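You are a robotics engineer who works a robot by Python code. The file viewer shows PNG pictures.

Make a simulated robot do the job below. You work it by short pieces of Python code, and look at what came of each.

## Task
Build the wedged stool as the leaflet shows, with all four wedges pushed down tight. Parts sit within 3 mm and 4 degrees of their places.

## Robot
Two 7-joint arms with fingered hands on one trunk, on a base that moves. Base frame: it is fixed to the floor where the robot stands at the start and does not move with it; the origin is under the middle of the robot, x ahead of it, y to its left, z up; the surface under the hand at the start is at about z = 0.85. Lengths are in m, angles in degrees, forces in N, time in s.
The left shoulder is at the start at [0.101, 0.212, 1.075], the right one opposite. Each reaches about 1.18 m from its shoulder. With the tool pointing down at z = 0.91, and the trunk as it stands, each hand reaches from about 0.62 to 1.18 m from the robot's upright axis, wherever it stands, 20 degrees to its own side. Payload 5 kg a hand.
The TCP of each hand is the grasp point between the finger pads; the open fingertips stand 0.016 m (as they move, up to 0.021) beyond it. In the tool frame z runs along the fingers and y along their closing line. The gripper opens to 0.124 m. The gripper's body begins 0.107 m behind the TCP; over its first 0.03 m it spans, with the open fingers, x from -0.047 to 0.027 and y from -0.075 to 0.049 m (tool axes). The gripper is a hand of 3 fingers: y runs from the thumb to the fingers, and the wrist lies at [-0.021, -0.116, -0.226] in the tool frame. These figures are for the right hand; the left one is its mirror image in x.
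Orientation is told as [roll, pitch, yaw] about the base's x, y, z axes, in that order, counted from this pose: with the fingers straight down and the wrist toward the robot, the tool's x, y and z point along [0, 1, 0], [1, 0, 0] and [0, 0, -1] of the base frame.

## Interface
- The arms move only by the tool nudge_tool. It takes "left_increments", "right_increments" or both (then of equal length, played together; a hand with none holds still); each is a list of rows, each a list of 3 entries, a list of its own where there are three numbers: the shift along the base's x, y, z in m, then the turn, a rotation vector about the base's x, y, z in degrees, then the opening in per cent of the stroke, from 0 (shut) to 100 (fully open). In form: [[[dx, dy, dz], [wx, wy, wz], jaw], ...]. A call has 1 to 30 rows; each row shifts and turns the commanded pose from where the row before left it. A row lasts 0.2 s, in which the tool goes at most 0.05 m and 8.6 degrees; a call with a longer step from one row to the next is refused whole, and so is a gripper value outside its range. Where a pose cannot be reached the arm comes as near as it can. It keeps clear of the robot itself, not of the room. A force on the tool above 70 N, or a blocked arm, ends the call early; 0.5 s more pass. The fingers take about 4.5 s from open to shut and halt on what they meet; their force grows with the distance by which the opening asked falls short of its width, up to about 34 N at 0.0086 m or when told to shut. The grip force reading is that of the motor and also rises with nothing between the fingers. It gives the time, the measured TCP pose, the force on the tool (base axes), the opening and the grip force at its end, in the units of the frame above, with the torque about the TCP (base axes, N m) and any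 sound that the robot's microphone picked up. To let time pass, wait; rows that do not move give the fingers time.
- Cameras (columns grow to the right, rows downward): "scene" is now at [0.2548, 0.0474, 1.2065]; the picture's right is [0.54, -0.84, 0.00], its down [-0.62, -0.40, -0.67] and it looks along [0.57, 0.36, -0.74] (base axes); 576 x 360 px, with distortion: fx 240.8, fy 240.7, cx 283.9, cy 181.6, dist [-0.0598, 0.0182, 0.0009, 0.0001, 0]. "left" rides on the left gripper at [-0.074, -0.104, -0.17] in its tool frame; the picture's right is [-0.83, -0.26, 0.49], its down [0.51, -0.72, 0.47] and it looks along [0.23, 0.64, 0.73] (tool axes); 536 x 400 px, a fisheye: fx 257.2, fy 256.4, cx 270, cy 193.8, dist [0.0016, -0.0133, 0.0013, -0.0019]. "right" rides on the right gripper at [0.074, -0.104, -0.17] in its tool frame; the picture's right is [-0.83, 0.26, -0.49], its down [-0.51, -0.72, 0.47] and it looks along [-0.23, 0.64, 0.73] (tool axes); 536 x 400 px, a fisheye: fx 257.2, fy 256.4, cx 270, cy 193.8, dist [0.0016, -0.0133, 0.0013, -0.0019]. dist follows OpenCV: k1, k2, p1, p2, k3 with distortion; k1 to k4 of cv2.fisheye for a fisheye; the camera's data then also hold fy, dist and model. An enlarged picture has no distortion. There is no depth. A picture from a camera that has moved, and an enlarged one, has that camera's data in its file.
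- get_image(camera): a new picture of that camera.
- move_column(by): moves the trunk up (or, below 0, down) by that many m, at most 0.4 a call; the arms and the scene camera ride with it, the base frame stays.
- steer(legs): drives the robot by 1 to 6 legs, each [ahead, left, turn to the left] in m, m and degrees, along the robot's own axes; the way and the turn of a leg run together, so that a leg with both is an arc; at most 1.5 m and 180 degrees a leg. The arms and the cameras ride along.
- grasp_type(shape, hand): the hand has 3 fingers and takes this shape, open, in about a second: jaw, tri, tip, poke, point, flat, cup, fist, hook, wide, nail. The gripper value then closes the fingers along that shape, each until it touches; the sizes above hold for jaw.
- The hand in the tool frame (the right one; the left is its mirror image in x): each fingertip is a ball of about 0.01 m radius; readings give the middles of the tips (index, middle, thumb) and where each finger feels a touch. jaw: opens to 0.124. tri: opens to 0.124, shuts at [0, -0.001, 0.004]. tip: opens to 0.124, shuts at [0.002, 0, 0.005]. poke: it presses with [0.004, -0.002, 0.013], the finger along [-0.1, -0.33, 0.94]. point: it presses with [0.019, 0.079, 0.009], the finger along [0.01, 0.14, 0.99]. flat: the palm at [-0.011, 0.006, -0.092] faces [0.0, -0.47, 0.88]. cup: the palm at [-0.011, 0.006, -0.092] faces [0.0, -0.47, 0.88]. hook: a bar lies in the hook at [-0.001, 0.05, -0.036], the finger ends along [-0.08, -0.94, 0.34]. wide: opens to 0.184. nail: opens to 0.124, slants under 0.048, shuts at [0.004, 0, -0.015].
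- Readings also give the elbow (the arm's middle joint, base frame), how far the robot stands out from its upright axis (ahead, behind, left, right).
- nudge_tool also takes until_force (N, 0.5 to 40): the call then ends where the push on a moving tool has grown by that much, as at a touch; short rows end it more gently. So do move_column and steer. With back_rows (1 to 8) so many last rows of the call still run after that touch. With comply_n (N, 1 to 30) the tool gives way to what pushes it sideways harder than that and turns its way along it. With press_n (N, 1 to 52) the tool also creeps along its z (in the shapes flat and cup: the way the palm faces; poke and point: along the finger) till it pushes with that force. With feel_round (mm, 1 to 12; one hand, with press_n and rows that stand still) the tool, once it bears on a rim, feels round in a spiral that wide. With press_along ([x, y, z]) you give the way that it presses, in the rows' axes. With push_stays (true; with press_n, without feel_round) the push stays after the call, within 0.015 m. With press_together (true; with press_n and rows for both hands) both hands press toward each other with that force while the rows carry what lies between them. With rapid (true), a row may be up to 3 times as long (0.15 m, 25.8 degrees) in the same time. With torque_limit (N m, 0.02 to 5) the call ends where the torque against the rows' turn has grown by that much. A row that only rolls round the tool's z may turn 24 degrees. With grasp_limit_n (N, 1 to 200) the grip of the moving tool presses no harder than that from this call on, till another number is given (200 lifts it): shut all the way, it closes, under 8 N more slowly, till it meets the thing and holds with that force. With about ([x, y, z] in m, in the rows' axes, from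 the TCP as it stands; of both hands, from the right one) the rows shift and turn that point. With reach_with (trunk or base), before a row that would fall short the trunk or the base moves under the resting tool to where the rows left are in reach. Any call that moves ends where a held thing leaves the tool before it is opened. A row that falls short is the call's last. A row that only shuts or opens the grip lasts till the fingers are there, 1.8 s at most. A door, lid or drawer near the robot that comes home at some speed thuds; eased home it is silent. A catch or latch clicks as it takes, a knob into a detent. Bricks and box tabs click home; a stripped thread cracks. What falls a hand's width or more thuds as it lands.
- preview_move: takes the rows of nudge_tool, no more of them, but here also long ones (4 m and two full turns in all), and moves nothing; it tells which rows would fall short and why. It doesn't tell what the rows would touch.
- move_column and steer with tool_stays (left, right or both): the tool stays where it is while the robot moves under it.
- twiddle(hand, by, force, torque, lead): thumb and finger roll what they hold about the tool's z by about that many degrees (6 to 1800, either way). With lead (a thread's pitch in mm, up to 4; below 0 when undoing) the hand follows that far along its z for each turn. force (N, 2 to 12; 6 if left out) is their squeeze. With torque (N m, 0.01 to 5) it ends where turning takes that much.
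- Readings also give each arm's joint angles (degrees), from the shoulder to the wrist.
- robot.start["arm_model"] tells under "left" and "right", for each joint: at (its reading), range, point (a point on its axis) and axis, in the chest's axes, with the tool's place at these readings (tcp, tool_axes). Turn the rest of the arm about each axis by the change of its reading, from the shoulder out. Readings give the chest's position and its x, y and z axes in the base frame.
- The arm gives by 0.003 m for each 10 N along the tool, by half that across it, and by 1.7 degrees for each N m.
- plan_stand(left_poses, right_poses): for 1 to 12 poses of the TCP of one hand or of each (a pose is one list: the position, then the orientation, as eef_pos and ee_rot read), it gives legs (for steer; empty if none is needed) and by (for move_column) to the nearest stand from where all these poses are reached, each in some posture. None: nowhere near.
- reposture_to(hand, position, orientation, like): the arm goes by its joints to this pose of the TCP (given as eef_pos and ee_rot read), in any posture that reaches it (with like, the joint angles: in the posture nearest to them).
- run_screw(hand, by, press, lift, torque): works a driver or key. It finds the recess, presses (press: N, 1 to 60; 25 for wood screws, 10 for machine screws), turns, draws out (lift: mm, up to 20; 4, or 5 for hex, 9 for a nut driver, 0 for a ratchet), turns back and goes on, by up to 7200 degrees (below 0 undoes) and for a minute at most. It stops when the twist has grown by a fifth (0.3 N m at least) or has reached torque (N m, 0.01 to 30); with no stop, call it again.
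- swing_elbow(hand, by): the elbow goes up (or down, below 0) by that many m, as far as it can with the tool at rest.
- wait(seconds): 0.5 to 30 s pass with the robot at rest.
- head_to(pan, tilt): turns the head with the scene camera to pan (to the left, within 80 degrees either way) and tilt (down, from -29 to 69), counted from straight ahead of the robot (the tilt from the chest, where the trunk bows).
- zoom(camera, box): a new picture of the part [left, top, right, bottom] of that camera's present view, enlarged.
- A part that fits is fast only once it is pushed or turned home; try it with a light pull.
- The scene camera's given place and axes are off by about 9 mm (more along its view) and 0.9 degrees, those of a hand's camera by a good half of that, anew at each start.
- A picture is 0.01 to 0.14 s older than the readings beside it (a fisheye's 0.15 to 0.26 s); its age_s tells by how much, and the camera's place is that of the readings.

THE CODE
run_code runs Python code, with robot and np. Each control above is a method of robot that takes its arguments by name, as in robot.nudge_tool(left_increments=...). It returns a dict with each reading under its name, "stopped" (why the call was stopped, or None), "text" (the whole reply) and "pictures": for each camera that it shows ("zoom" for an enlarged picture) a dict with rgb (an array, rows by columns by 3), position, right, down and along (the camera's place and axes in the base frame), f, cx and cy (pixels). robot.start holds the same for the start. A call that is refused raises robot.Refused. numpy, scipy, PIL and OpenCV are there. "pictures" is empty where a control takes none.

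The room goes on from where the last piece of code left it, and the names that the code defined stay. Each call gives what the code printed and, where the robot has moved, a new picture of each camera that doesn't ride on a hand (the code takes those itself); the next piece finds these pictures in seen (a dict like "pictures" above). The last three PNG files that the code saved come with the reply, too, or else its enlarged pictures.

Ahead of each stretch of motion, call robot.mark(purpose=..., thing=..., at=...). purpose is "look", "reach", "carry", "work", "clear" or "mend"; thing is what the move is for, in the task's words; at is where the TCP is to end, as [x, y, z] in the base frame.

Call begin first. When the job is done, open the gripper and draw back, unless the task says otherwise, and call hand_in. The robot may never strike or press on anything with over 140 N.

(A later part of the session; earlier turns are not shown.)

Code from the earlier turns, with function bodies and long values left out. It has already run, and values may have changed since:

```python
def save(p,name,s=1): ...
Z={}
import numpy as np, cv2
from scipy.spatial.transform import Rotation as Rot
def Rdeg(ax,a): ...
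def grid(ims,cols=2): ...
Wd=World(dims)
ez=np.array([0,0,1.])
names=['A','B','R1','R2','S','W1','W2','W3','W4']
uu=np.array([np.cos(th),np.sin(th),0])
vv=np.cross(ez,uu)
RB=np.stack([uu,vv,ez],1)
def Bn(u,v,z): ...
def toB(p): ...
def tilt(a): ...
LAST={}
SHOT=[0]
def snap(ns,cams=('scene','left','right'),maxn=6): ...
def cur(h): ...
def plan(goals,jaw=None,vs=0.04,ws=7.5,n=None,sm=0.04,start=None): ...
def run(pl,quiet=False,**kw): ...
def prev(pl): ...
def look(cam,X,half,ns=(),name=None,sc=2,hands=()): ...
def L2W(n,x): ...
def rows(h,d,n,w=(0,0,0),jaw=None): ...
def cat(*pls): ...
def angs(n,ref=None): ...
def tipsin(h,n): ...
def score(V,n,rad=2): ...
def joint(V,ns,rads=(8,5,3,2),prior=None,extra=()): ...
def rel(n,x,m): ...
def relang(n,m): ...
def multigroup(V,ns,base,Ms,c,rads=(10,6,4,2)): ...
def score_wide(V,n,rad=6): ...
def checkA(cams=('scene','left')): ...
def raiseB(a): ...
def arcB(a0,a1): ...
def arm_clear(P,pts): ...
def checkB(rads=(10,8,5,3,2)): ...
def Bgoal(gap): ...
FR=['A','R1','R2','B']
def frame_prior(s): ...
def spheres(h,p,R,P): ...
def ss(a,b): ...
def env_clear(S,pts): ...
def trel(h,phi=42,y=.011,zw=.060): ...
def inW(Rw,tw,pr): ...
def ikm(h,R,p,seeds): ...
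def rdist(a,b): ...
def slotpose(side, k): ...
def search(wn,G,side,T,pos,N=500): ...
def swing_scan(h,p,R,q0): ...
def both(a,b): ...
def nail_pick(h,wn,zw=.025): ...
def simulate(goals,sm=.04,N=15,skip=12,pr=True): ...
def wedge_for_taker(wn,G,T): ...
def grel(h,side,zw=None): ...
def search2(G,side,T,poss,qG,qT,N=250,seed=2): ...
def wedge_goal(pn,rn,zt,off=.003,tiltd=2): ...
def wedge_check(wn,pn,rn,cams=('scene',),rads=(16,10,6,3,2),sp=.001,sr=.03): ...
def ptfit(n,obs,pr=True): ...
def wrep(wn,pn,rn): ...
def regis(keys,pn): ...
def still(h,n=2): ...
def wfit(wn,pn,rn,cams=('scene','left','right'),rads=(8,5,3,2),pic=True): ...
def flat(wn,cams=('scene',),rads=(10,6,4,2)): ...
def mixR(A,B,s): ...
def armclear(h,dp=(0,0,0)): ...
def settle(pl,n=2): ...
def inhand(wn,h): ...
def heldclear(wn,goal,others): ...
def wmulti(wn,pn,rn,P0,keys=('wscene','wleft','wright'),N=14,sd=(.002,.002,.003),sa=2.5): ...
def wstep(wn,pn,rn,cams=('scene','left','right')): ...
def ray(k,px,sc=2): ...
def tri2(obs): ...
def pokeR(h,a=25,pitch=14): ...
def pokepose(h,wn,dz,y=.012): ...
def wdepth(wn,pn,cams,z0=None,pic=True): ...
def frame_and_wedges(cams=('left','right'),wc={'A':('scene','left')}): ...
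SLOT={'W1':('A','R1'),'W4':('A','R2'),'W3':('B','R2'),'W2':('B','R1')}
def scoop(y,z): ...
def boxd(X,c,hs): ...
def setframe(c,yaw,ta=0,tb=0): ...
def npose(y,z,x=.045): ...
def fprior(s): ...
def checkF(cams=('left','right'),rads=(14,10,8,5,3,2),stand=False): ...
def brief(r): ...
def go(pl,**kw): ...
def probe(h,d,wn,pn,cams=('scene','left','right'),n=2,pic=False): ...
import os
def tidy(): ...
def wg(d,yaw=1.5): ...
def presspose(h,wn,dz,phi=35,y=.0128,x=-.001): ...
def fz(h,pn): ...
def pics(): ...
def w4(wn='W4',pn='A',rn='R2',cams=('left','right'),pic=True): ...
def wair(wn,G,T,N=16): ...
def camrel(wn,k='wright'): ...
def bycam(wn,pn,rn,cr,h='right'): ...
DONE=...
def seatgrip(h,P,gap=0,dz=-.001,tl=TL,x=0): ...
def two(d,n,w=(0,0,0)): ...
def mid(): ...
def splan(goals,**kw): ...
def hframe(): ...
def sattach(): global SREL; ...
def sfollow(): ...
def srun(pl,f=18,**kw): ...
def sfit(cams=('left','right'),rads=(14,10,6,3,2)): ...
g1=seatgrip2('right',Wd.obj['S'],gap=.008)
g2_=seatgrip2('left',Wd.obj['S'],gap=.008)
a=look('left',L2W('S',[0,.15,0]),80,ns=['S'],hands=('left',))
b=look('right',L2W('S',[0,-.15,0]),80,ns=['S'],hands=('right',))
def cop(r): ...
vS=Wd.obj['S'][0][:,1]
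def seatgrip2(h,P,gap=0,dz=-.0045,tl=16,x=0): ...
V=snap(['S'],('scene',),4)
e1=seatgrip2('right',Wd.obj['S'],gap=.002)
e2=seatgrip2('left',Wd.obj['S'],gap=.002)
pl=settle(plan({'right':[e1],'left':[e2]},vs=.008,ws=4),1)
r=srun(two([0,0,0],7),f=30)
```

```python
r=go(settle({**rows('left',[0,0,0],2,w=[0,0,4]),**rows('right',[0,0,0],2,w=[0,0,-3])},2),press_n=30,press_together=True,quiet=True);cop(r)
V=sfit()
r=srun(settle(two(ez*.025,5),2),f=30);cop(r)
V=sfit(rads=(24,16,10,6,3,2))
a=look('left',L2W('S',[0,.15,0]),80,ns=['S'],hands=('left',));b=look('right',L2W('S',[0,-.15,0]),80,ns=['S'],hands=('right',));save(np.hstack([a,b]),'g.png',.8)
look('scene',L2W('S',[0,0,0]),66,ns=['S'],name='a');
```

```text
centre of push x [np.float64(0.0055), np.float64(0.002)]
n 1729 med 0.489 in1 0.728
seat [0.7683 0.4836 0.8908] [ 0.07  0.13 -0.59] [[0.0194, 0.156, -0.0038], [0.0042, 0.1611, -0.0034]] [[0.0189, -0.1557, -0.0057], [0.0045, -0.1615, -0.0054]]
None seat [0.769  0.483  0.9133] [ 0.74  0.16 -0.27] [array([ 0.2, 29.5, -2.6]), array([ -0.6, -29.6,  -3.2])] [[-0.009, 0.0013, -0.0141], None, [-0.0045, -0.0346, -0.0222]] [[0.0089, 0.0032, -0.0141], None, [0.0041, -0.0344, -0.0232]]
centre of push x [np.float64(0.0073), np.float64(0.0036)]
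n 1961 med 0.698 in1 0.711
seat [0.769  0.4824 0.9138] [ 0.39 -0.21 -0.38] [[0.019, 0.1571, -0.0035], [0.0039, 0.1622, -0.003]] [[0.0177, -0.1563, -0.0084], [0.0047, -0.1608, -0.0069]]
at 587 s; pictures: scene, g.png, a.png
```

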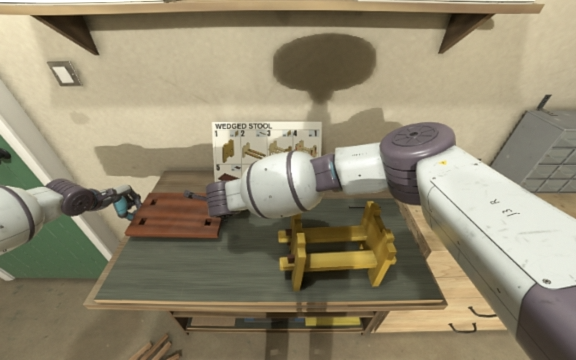

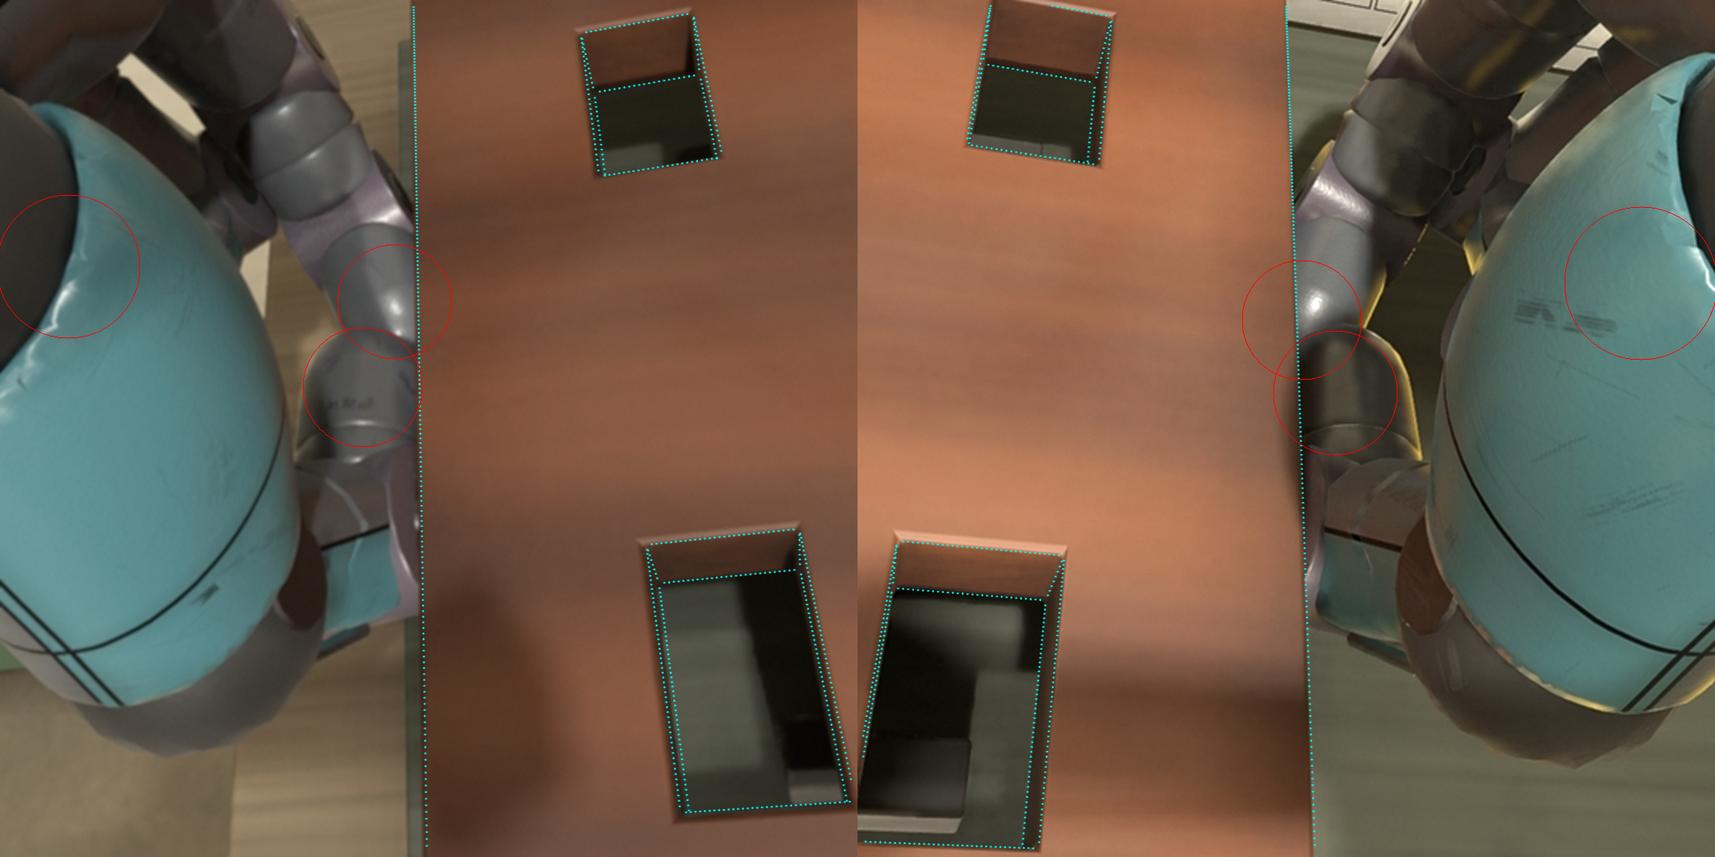

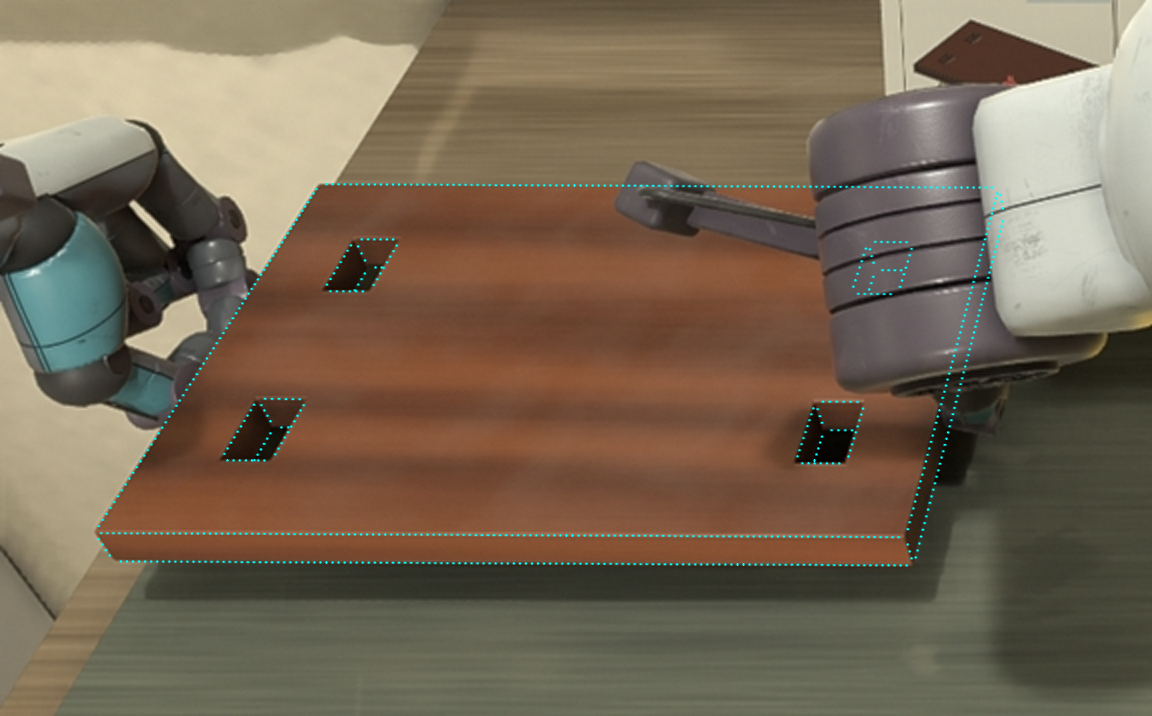

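```python
frame_and_wedges(cams=(),wc={})
def cant(dz,roll=1.5):
    R=RB@Rdeg(ez,angs('A')[2])@Rdeg([1,0,0],roll);return R,L2W('A',[0,0,.19+dz])-R@np.array([0,-.11,-.009])
def hands_for(P):
    R,t=Wd.obj['S'];M=P[0]@R.T;return {h:(P[1]+M@(cur(h)[0]-t),M@cur(h)[1]) for h in ('left','right')}
def scheck(gs,sm=.03):
    G=[hands_for(g) for g in gs];goals={h:[g[h] for g in G] for h in ('left','right')};simulate(goals,N=30,sm=sm);print(robot.preview_move(**plan(goals,sm=sm))['text'][:200])
R0,t0=Wd.obj['S'];c1=cant(.045);c2=cant(.008)
gs=[(R0,t0+ez*.13-uu*.03),(c1[0],c1[1]+vv*.13+uu*.05),c1,c2];scheck(gs);print(toB(c2[1]))
```

```text
A [0.6    0.0956 0.8702] [ 3.03 -0.02  2.94] B [ 0.6113 -0.1283  0.8699] [ 0.02 -0.09  2.94]
R1 shoulder gaps mm [0.  0.7] vs A [-2.96  0.15 -0.1 ]
R2 shoulder gaps mm [0.  0.7] vs A [-2.93  0.85 -0.14]
L err 0.000 fingers 0.225 arm 0.266 table 0.096 leaflet 0.253 | R err 0.000 fingers 0.015 arm 0.024 table 0.090 leaflet 0.088 | hands 0.167 {'left': [84, 72, -85, 137, 42, -70, 94], 'right': [109, 50, -114, 133, 39, -68, 117]}
every row is in reach
left fingertips at the last pose, as now bent (base frame): [[0.52, 0.461, 1.079], [0.497, 0.486, 1.128], [0.504, 0.462, 1.08]]
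right fingertips at the last pose, as now bent (ba
[0.5946 0.1947 1.0798]
at 587 s; pictures: scene, 3183_zoom.png, 3184_zoom.png, 3185_zoom.png
```

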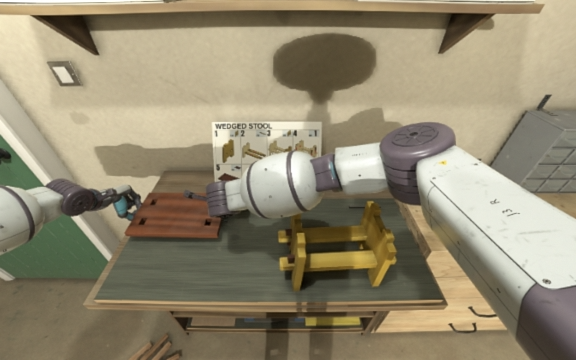

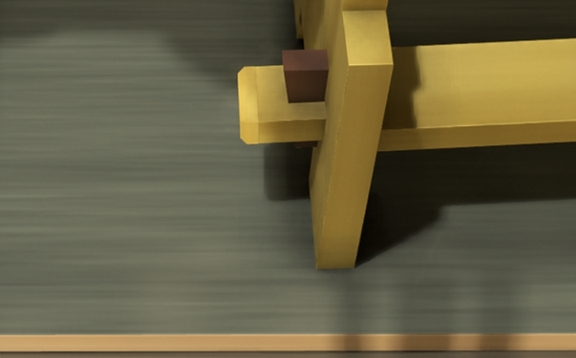

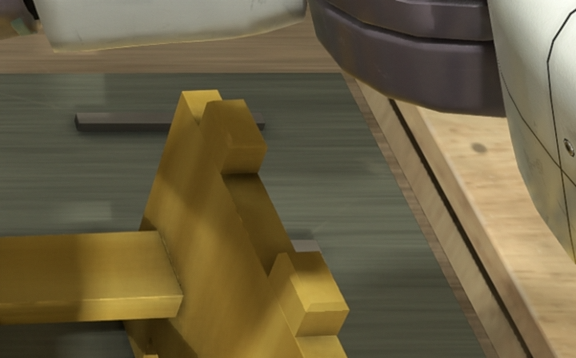

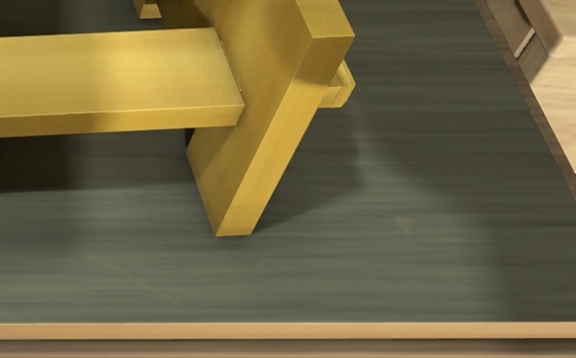

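```python
robot.mark(purpose='mend',thing='seat',at=hands_for(cant(-.02))['right'][0].tolist())
pl=settle(splan(gs,vs=.022,sm=.03),2);print(len(pl['left_increments']))
r=srun(pl,f=30);cop(r)
def allfit(cams=('left','right')):
    ns=FR+['S'];V=snap(ns,('scene',),maxn=9)
    Wd.fit([(V,names)],[('obj','S')],rads=(24,16,10,6,3),verbose=False)
    SHOT[0]-=1;V+=snap(ns,cams,maxn=9)
    for c in cams: Wd.fit([([p for p in V if p['cam']==c],ns)],[('shot',(c,SHOT[0]))],rads=(20,14,10,6,4),verbose=False)
    old={w:(Wd.obj[SLOT[w][0]][0].T@Wd.obj[w][0],rel(w,[0,0,0],SLOT[w][0])) for w in DONE}
    joint(V,ns,rads=(10,8,6,4,3,2),prior=fprior)
    for w,(R,t) in old.items(): Wd.obj[w]=(Wd.obj[SLOT[w][0]][0]@R,L2W(SLOT[w][0],t))
    print('A',toB(Wd.obj['A'][1]),angs('A'),'B',toB(Wd.obj['B'][1]),np.round(np.degrees(Rot.from_matrix(RB.T@Wd.obj['B'][0]@Rdeg(ez,180)).as_rotvec()),2),'S',toB(Wd.obj['S'][1]),angs('S'),'R1,R2 vs A',relang('R1','A'),relang('R2','A'))
    return V
V=allfit();sattach()
def holes(pn,y): print(pn,[np.round((rel(pn,[x*(1 if pn=='A' else -1),0,.19],'S')-[x,y,-.009])*1000,1) for x in (-.045,.045)])
holes('A',-.11);print(tipsin('left','S')[0],tipsin('right','S')[0])
ns=FR+['S']
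a=look('right',L2W('S',[0,-.11,0]),90,ns=ns);b=look('scene',L2W('S',[-.03,-.11,0]),50,ns=ns);save(a,'a.png');save(b,'b.png')
```

```text
28
None seat [0.5942 0.1952 1.0809] [0.83 0.09 1.47] [array([-0. ,  0.4,  0.2]), array([0.2, 0.2, 0.1])] None None
centre of push x [np.float64(0.0507), np.float64(0.0397)]
n 1533 med 0.253 in1 0.912
('left', 213) [-0.5  0.6 -0.5 -1.8  1.5  1. ]
('right', 213) [ 2.   1.2  0.8 -1.6  1.9 -1. ]
A [0.6    0.0958 0.8702] [2.95 0.02 3.21] B [ 0.611  -0.1282  0.8705] [-0.03 -0.09  2.93] S [0.5745 0.1838 1.1135] [34.14  3.9  24.55] R1,R2 vs A [-2.99  0.39 -0.39] [-3.04 -0.22 -0.42]
A [array([-16.7,  12.8,  14.2]), array([-22.9, -16.8,  28.2])]
[ 0.0741  0.045  -0.0786] [ 0.0021 -0.0984  0.0169]
at 593 s; pictures: scene, a.png, b.png
```

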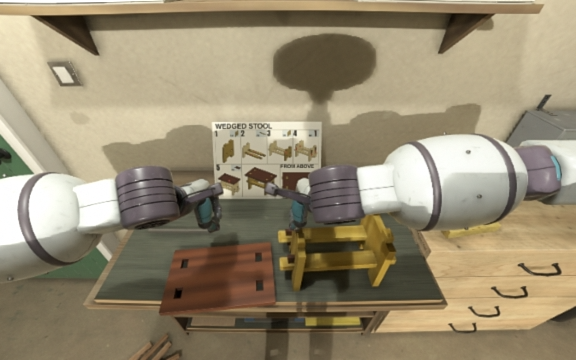

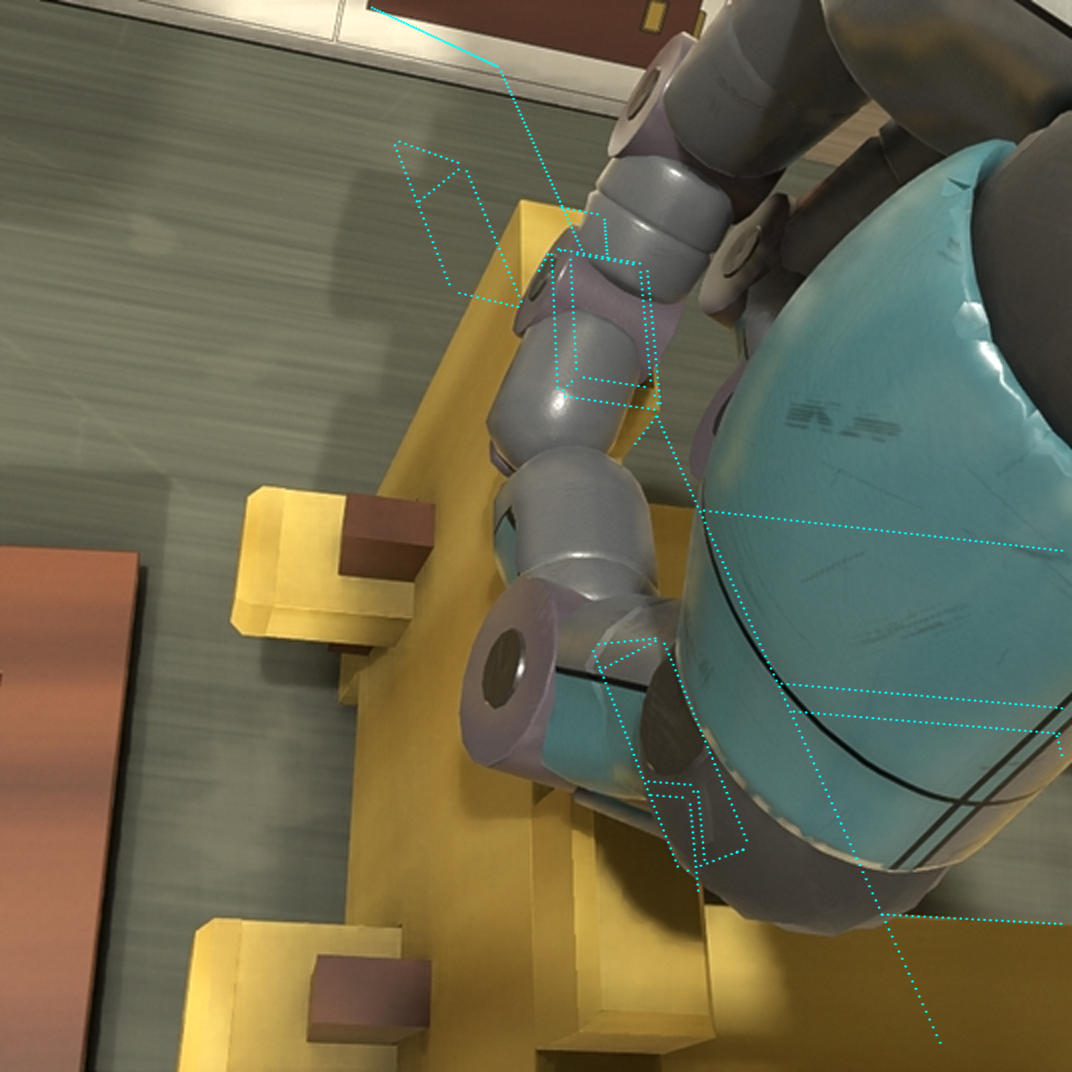

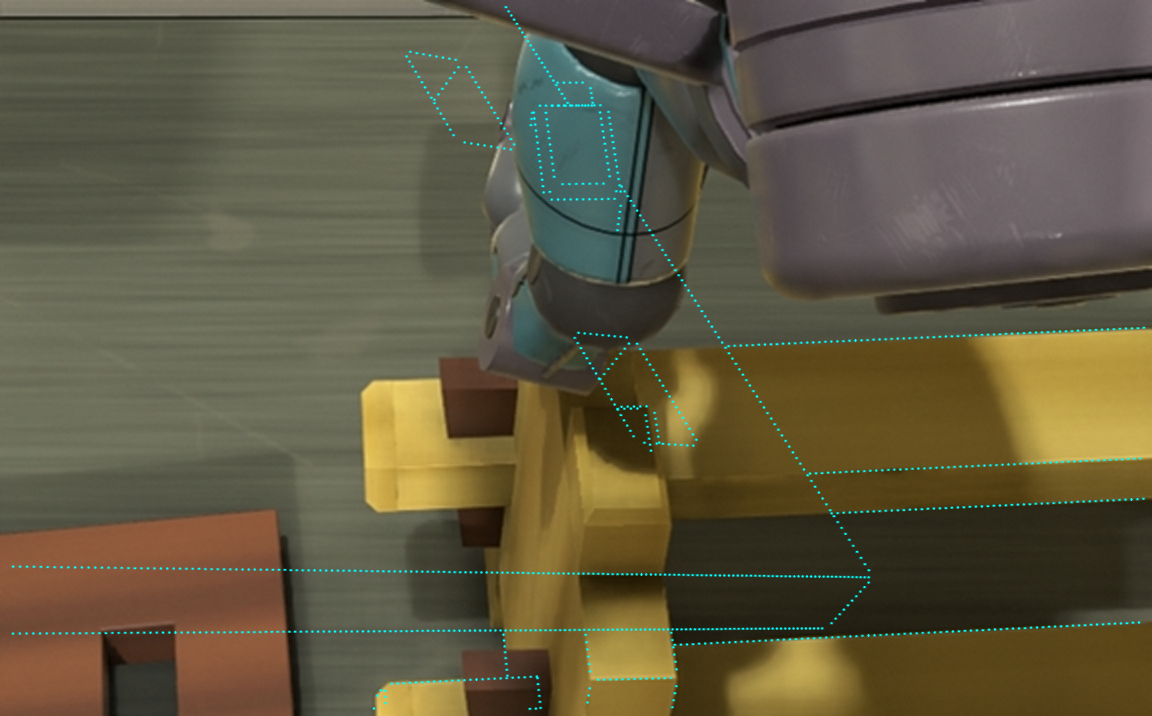

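```python
print(r['text'])
look('scene',Bn(.53,.33,.888),80,name='a',sc=2)
Wd.obj['S']=(RB@Rdeg(ez,4),Bn(.53,.33,.879))
frame_and_wedges(cams=('left','right'),wc={'A':('scene','left','right')});tidy()
```

```text
time_s: 593.4
left_eef_pos: [0.5273, 0.414, 1.0613]
left_ee_rot: [-15.0, -0.1, 28.9]
left_contact_force: [-0.5, -1.2, 0.2]
left_mean force: [-0.09, 0.35, 0.21]
left_moment: [-0.03, 0.02, -0.04]
left_finger_gap: 0.0
left_gripper_force: 22.7
left_shape: nail
left_fingertips: [[-0.0085, 0.0061, -0.0149], [0.012, -0.0038, -0.0657], [-0.0016, -0.0094, -0.0179]]
left_joint angles: [76.9, 63.3, -77.1, 136.4, 38.6, -78.3, 96.7]
left_elbow: [0.1316, 0.788, 1.2711]
right_eef_pos: [0.5725, 0.2289, 1.0562]
right_ee_rot: [16.4, 0.5, -0.3]
right_contact_force: [-0.1, 0.7, 0.1]
right_mean force: [0.15, 0.27, 0.09]
right_moment: [0.01, 0.02, 0.02]
right_finger_gap: 0.0
right_gripper_force: 3.2
right_shape: nail
right_fingertips: [[0.0077, 0.0072, -0.0151], [-0.0126, -0.0043, -0.0652], [0.0025, -0.009, -0.0167]]
right_joint angles: [99.0, 43.0, -101.8, 132.0, 39.7, -77.9, 115.7]
right_elbow: [0.5178, -0.2894, 1.3401]
left joints allow a turn about the tool's z of: [250.0, -80.0]
right joints allow a turn about the tool's z of: [70.0, -80.0]
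trunk travel left (down, up): [-0.545, 0.019]
robot x, y, heading: [0.027, 0.1296, 12.4]
stands out: [0.622, 0.26, 0.703, 0.595]
chest position: [0.024, 0.1279, 1.3663]
chest axes: [[0.9585, 0.2096, -0.1935], [-0.2137, 0.9769, -0.0002], [0.189, 0.0415, 0.9811]]
head pan, tilt: [0.1, 40.0]
heard: thud
n 3193 med 0.276 in1 0.882
('left', 214) [-0.1  0.3 -0.2 -0.7  1.8  2.4]
('right', 214) [ 3.2  1.3  1.  -1.9 -0.6 -0.5]
A [0.6    0.0956 0.8702] [2.98 0.01 2.91] B [ 0.6111 -0.1283  0.8701] [-0.03 -0.08  2.94]
R1 shoulder gaps mm [0.1 0.6] vs A [-2.88  0.1  -0.04]
R2 shoulder gaps mm [0.1 0.6] vs A [-2.9  -0.33 -0.12]
W1 depth mm 45.7
W4 depth mm 52.0
at 593 s; pictures: a.png
```

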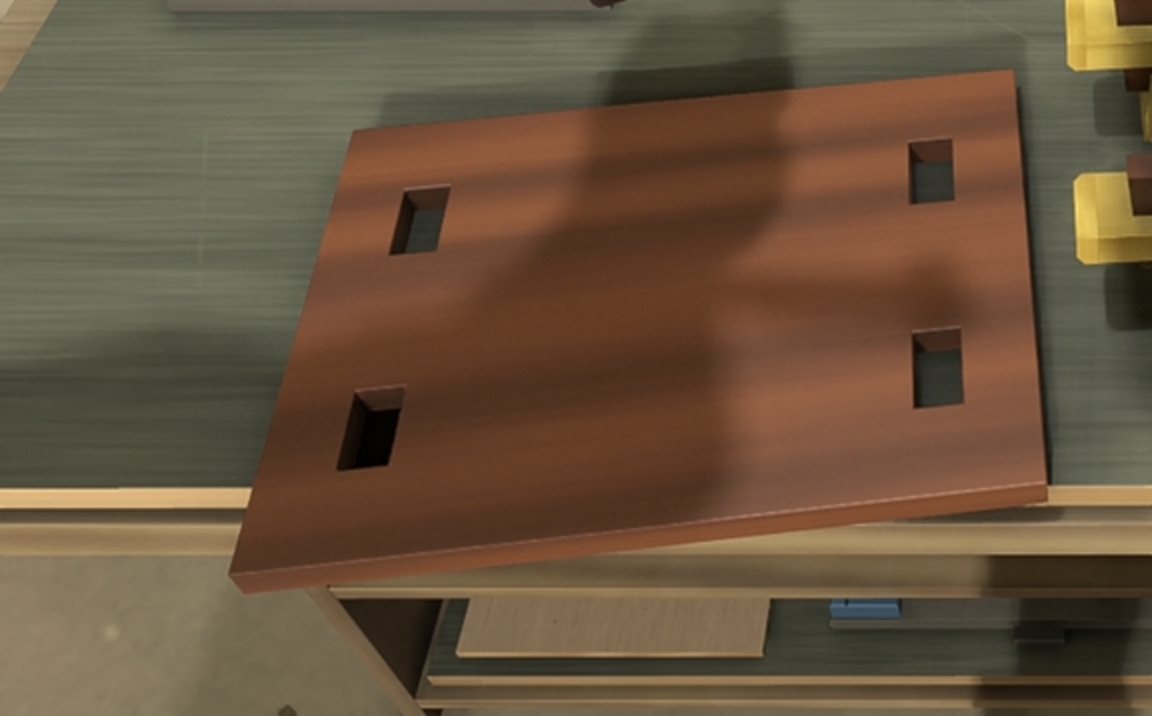

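```python
def wpose(wn,cams=('scene','left','right'),pic=True,half=None):
    pn,rn=SLOT[wn];keys=[]
    for c in cams:
        look(c,L2W(pn,[rel(rn,[0,0,0],pn)[0],.02,.085]),(half or {}).get(c,{'scene':24,'left':34,'right':34}[c]),name='d'+c);keys.append('d'+c)
    regis(keys,pn);V=[Z[k] for k in keys];R,t=Wd.obj[pn][0],L2W(pn,[rel(rn,[0,.126*(1 if pn=='A' else -1),0],pn)[0],.009,rel(wn,[0,0,0],pn)[2]]);best=[]
    for dz in np.arange(-.008,.0081,.002):
        P0=(R,t+R[:,2]*dz);Wd.obj[wn]=P0
        try: Wd.fit([(V,FR+DONE)],[('obj',wn)],rads=(6,4,2),verbose=False,prior=lambda s:np.r_[((L2W(wn,[0,.01,.045])-P0[1]-P0[0]@[0,.01,.045])@R)/[.0006,.0003,.004],Rot.from_matrix(R.T@s.obj[wn][0]).as_rotvec()/[.01,.04,.02]]);best.append((score(V,wn),Wd.obj[wn]))
        except Exception: pass
    Wd.obj[wn]=max(best,key=lambda x:x[0])[1];wrep(wn,pn,rn);tidy()
    im=[Wd.draw(p,FR+DONE,1) for p in V]
    if pic: save(grid(im,3),'g.png')
    return im
im=wpose('W4',pic=False)+wpose('W1',pic=False);save(grid(im,3),'g.png')
r=robot.wait(seconds=20);LAST.update(r)
checkF();im=wpose('W4',pic=False)+wpose('W1',pic=False);save(grid(im,3),'g2.png')
```

```text
W4 tip edge vs slot mm [ -0.3  -0.3 -51.2] head [-0.8 -0.5 18.8] ang [ 0.1  -0.36 -0.28]
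W1 tip edge vs slot mm [  1.5  -0.1 -44.8] head [-0.7 -0.1 25.2] ang [ 0.02 -1.79  0.1 ]
n 3329 med 0.266 in1 0.912
('left', 219) [ 0.7 -0.4 -0.4 -0.6  1.6  1.6]
('right', 219) [ 2.   0.6  0.6 -1.2 -0.9 -0.9]
A [0.5999 0.0956 0.8702] [2.99 0.01 2.91] B [ 0.6112 -0.1284  0.8701] [-0.03 -0.07  2.95]
R1 shoulder gaps mm [0.2 0.5] vs A [-2.82  0.1   0.  ]
R2 shoulder gaps mm [0.  0.6] vs A [-2.87 -0.33 -0.05]
W4 tip edge vs slot mm [ -0.1  -0.4 -51.3] head [-0.6 -0.1 18.7] ang [-0.28 -0.4  -0.48]
W1 tip edge vs slot mm [  1.4  -0.1 -44.7] head [-0.7 -0.1 25.2] ang [ 0.03 -1.75 -0.09]
at 613 s; pictures: scene, g.png, g2.png
```

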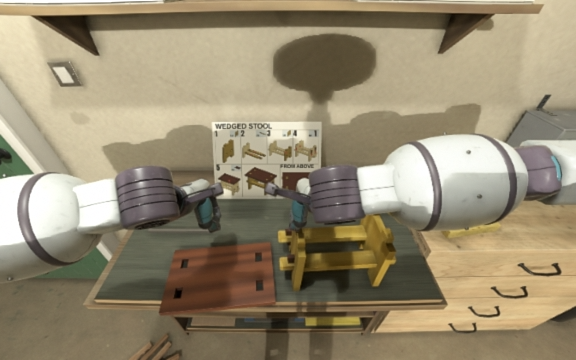

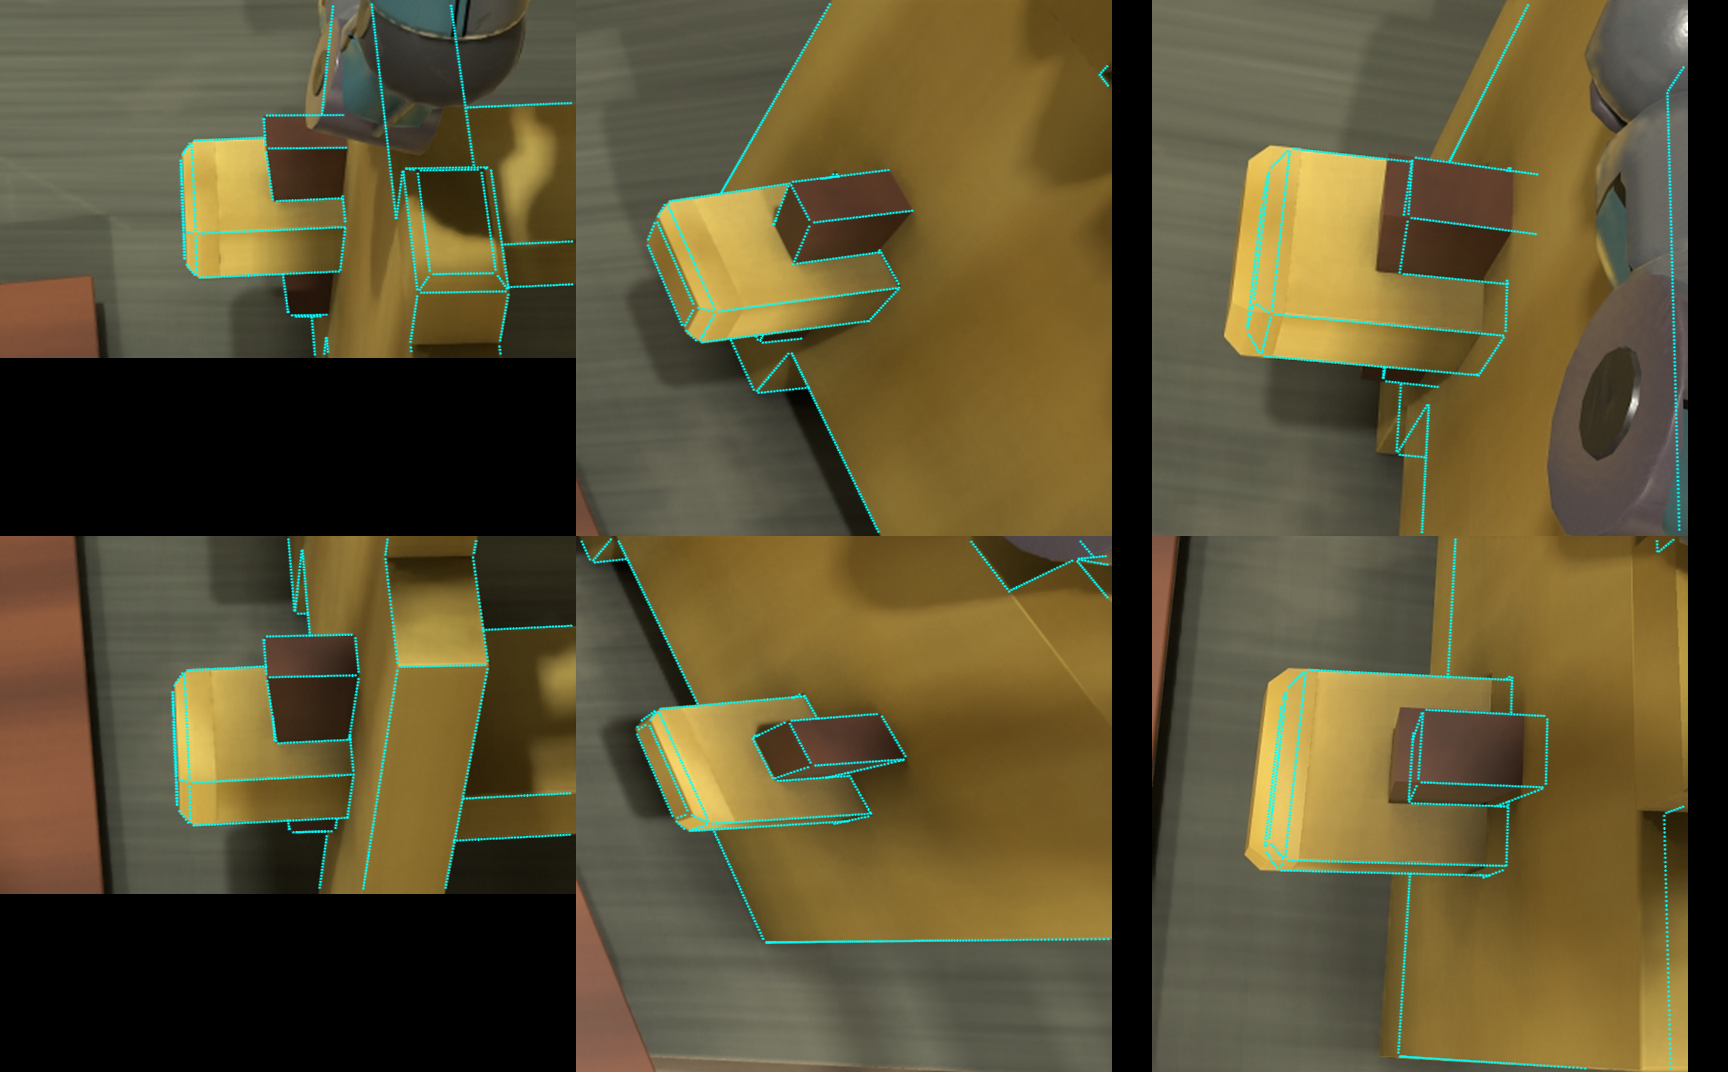

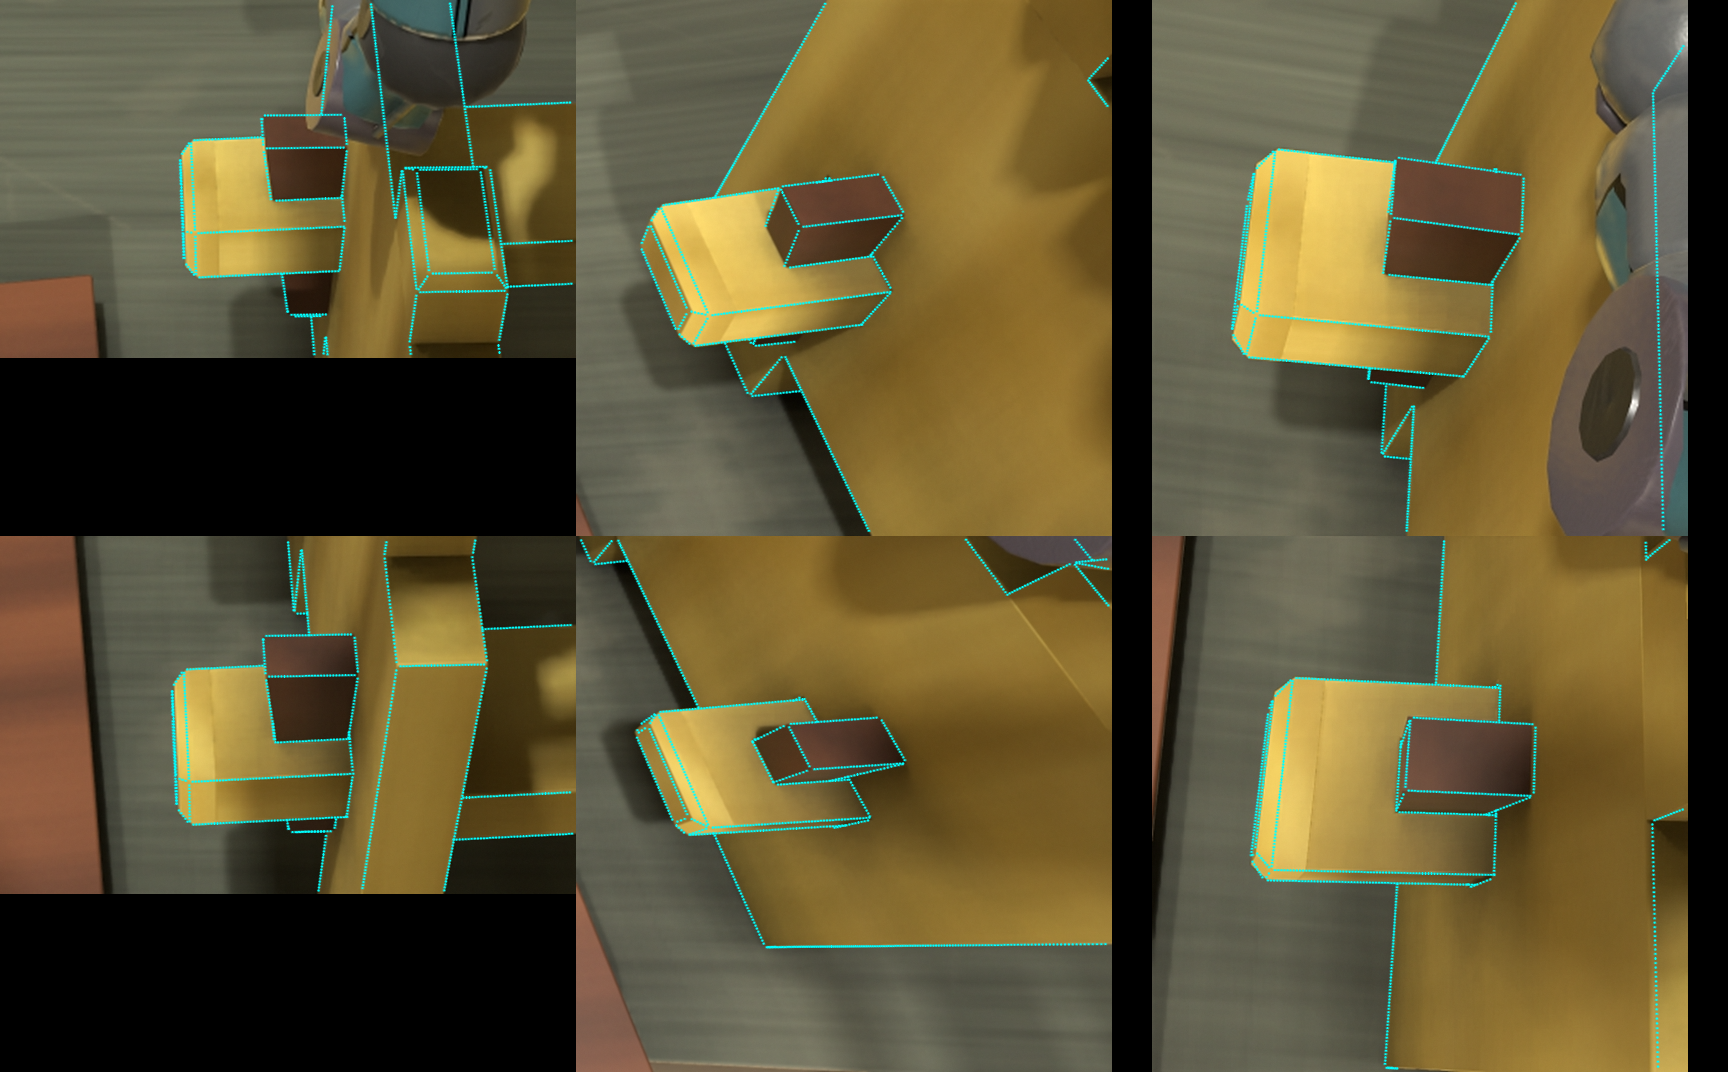

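```python
def ray_z(k,px,z): o,d=ray(k,px);return o+d*(z-o[2])/d[2]
look('scene',Bn(.53,.33,.888),80,name='a',sc=2)
P=[ray_z('a',px,.888) for px in ((353,131),(1013,70),(1046,483),(230,574))];c=np.mean(P,0);w=toB(P[0]+P[1]-P[2]-P[3])
Wd.obj['S']=(RB@Rdeg(ez,np.degrees(np.arctan2(w[1],w[0]))),c-ez*.009)
V=snap(['S'],('scene',),4);Wd.fit([(V,names)],[('obj','S',(0,1,5))],rads=(12,8,5,3,2));print(toB(Wd.obj['S'][1]),angs('S'))
print('mat edge',toB(ray_z('a',(100,489),.87)),'bench edge',toB(ray_z('a',(100,522),.85)))
vA=Wd.obj['A'][0][:,1]*[1,1,0];uA=Wd.obj['A'][0][:,0];yawF=angs('A')[2]
Rr_=Rdeg(ez,yawF)@tilt(3);gr=(L2W('R2',[0,-.02,.009])+ez*(.0105+.004)-Rr_@np.array([.0045,0,-.015]),Rr_)
Rl_=Rdeg(ez,yawF-90)@tilt(0);gl=(L2W('A',[.045,0,.181])-Rl_@np.array([-.004,-.001,-.015]),Rl_)
pL,RL=cur('left');pR,RR=cur('right')
goals={'right':[(pR+ez*.03-vA*.02,RR),(gr[0]+ez*.11,Rr_),gr],'left':[(gl[0]+vA*.14+ez*.06,mixR(RL,Rl_,.7)),(gl[0]+vA*.02+ez*.055,Rl_),(gl[0]+ez*.03,Rl_)]}
simulate(goals,N=30,sm=.025);pl=settle(plan(goals,jaw={'left':26},sm=.025));prev(pl);os.remove('a.png')
```

```text
n 573 med 0.337 in1 0.983
[0.5578 0.306  0.879 ] [0.   0.   6.03]
mat edge [0.4863 0.5162 0.87  ] bench edge [0.4822 0.5223 0.85  ]
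L err 0.000 fingers -0.002 arm 0.085 table 0.263 leaflet 0.308 | R err 0.000 fingers -0.004 arm 0.032 table 0.165 leaflet 0.233 | hands 0.044 {'left': [89, 38, -83, 106, 94, -58, -24], 'right': [97, 55, -110, 123, 36, -60, 86]}
19 rows: every row is in reach
left fingertips at the last pose, as now bent (base frame): [[0.609, 0.217, 1.083], [0.625, 0.232, 1.133], [0.61, 0.233, 1.086]]
right fingertips at the last pose, as now bent (base frame): [[0.65, 0.109, 0.972], [0.646, 0.084, 1.022], [0.636, 0.099, 0.974]]
at 613 s; pictures: scene, 3363_zoom.png, 3364_zoom.png, 3365_zoom.png
```

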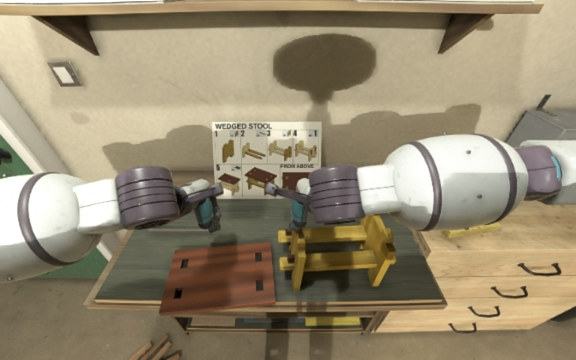

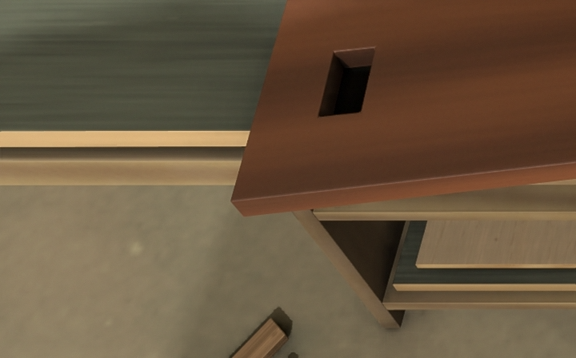

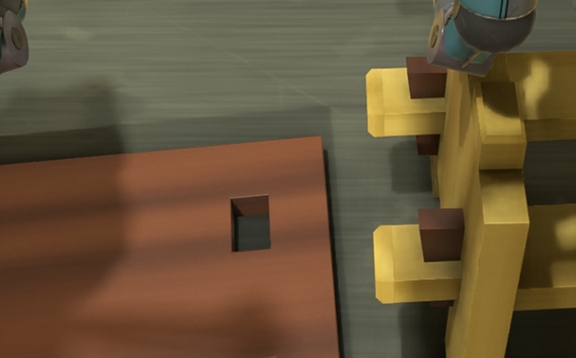

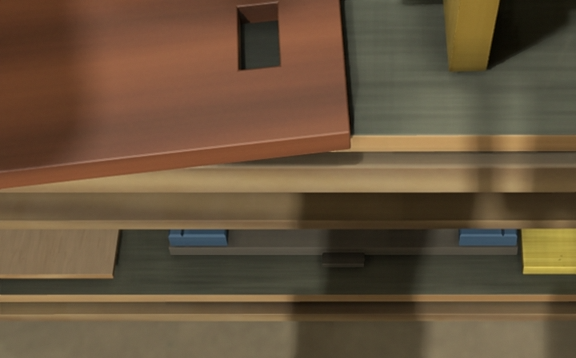

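```python
robot.mark(purpose='mend',thing='end panel',at=gl[0].tolist())
r=go(pl);frame_and_wedges(wc={});print(tipsin('left','A'),tipsin('right','R2'))
X=L2W('A',[.045,0,.19]);a=look('left',X,80,ns=FR,hands=('left',));b=look('right',cur('right')[0],80,ns=FR,hands=('right',));save(np.hstack([a,b]),'g.png',.7)
```

```text
right uvz [ 0.6506 -0.0407  0.9589] rot [3.1, 0.0, 15.4] F [-0.9 -0.2 -0.2] M [0.03 0.03 0.02] gap 0.0 gf 3.3 q [97.4, 54.7, -110.4, 123.2, 35.9, -60.0, 85.8] elb [ 0.37 -0.46  1.33]
left uvz [0.6477 0.0874 1.0675] rot [0.2, 0.0, -74.6] F [-1.1 -0.1 -0.1] M [ 0.   -0.03  0.  ] gap 0.0331 gf 0.1 q [88.9, 38.1, -82.8, 106.3, 94.3, -57.5, -23.5] elb [0.46 0.6  1.28]
   | left_mean force: [0.25, -0.28, -0.53]
   | right_mean force: [0.2, 0.38, 0.09]
   | left joints allow a turn about the tool's z of: [160.0, -170.0]
   | right joints allow a turn about the tool's z of: [60.0, -50.0]
n 4251 med 0.251 in1 0.915
('left', 223) [-1.4 -0.6 -0.1 -0.8  0.9  2.1]
('right', 223) [-1.5  0.5  1.2 -1.1  1.  -1. ]
A [0.6001 0.0956 0.8702] [ 3.02 -0.03  2.93] B [ 0.6113 -0.1284  0.8698] [ 0.06 -0.01  2.94]
R1 shoulder gaps mm [0.2 0.6] vs A [-2.81  0.27 -0.  ]
R2 shoulder gaps mm [0.1 0.7] vs A [-2.84 -0.11 -0.05]
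[[ 0.0433 -0.0254  0.2136]
 [ 0.0608  0.0069  0.2544]
 [ 0.0447  0.0279  0.2132]] [[ 0.0065 -0.0184  0.0249]
 [-0.0049 -0.0406  0.0746]
 [-0.0098 -0.0231  0.0269]]
at 617 s; pictures: scene, g.png
```

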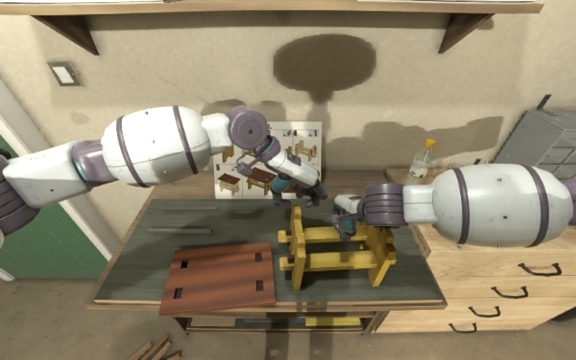

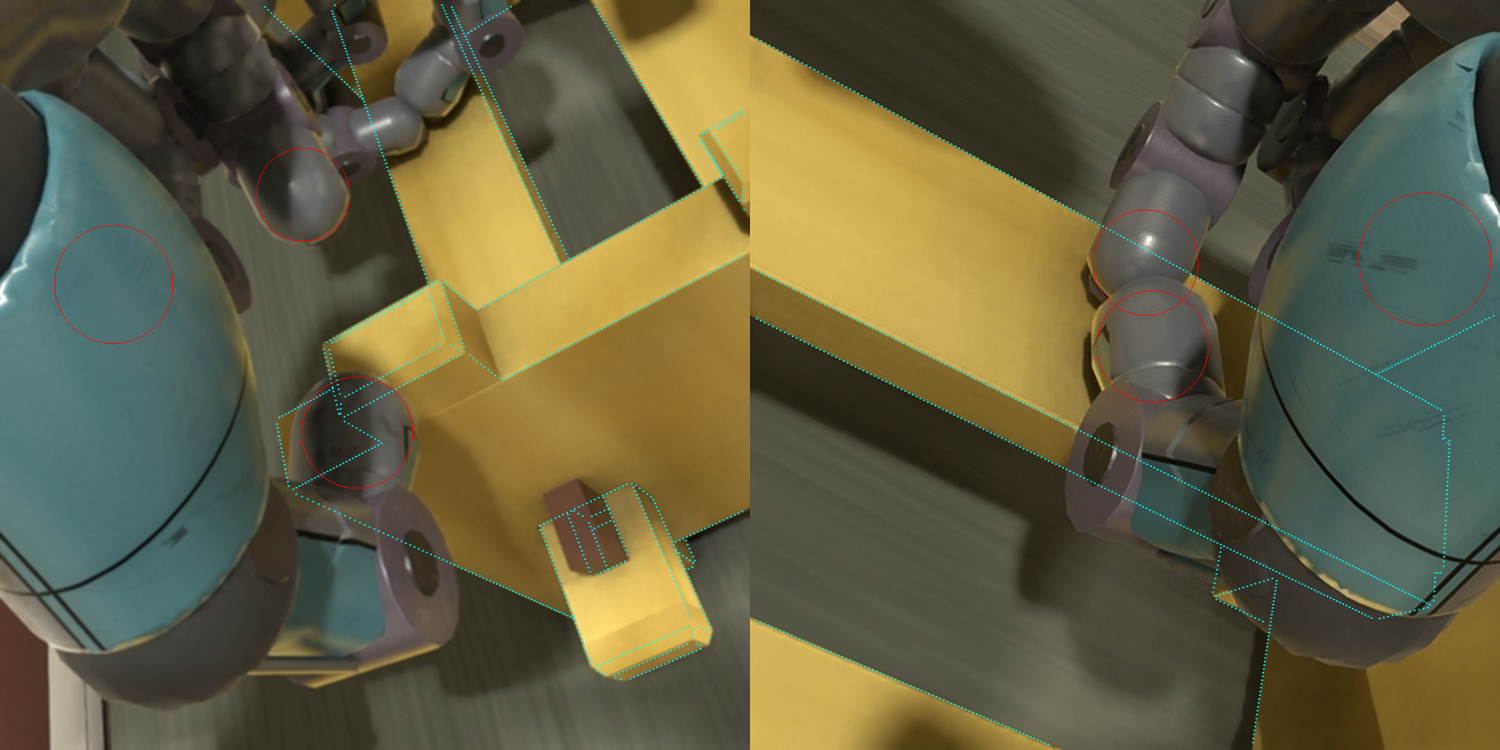

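```python
r=go({**rows('left',-ez*.031+uA*.0005+vA*.0005,4),**rows('right',-ez*.006,4)},quiet=True)
r=go(still('right',5),press_n=40,press_along=[0,0,-1],push_stays=True,quiet=True)
r=go(rows('left',[0,0,0],3,jaw=0),grasp_limit_n=28,quiet=True);print(tipsin('left','A'))
for i in range(4):
    r=run(cat(rows('left',vA*.004,2),still('left')),quiet=True);brief(r);y=tipsin('left','A')[[0,2]].mean(0)[1];print(y)
    if r['stopped'] or y>.008: break
frame_and_wedges(wc={});im=wpose('W4',('scene','left'),pic=False)+[look('scene',L2W('R1',[.03,0,.02]),85,ns=FR+DONE,sc=1)];save(grid(im,3),'g.png')
```

```text
[[ 0.0407 -0.0098  0.182 ]
 [ 0.0586  0.0086  0.2351]
 [ 0.0437  0.0234  0.1816]]
[0.6458 0.0909 1.0373] [ 0.1 -6.7  0.8] [ 0.6524 -0.0378  0.9495] [-0.9  2.5 37.7] [] None
0.00759848453470122
[0.6463 0.0932 1.0376] [  1.1 -11.2  -0. ] [ 0.6528 -0.0355  0.9493] [-1.1  5.5 39. ] [] None
0.009805191362328889
n 3955 med 0.245 in1 0.876
('left', 224) [-0.1 -1.1  0.3  0.1  0.4  0. ]
('right', 224) [-1.  -0.9 -1.  -1.7  2.   0. ]
A [0.5997 0.0926 0.8702] [-0.66 -0.12  3.07] B [ 0.6111 -0.1277  0.8704] [-1.11 -0.06  2.9 ]
R1 shoulder gaps mm [-0.   0.4] vs A [ 0.46  0.24 -0.06]
R2 shoulder gaps mm [0.1 0.6] vs A [ 0.66 -0.01 -0.09]
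W4 tip edge vs slot mm [ -0.2  -0.4 -48.7] head [ 0.8 -0.2 21.3] ang [-0.16  0.83 -0.39]
at 625 s; pictures: scene, g.png
```

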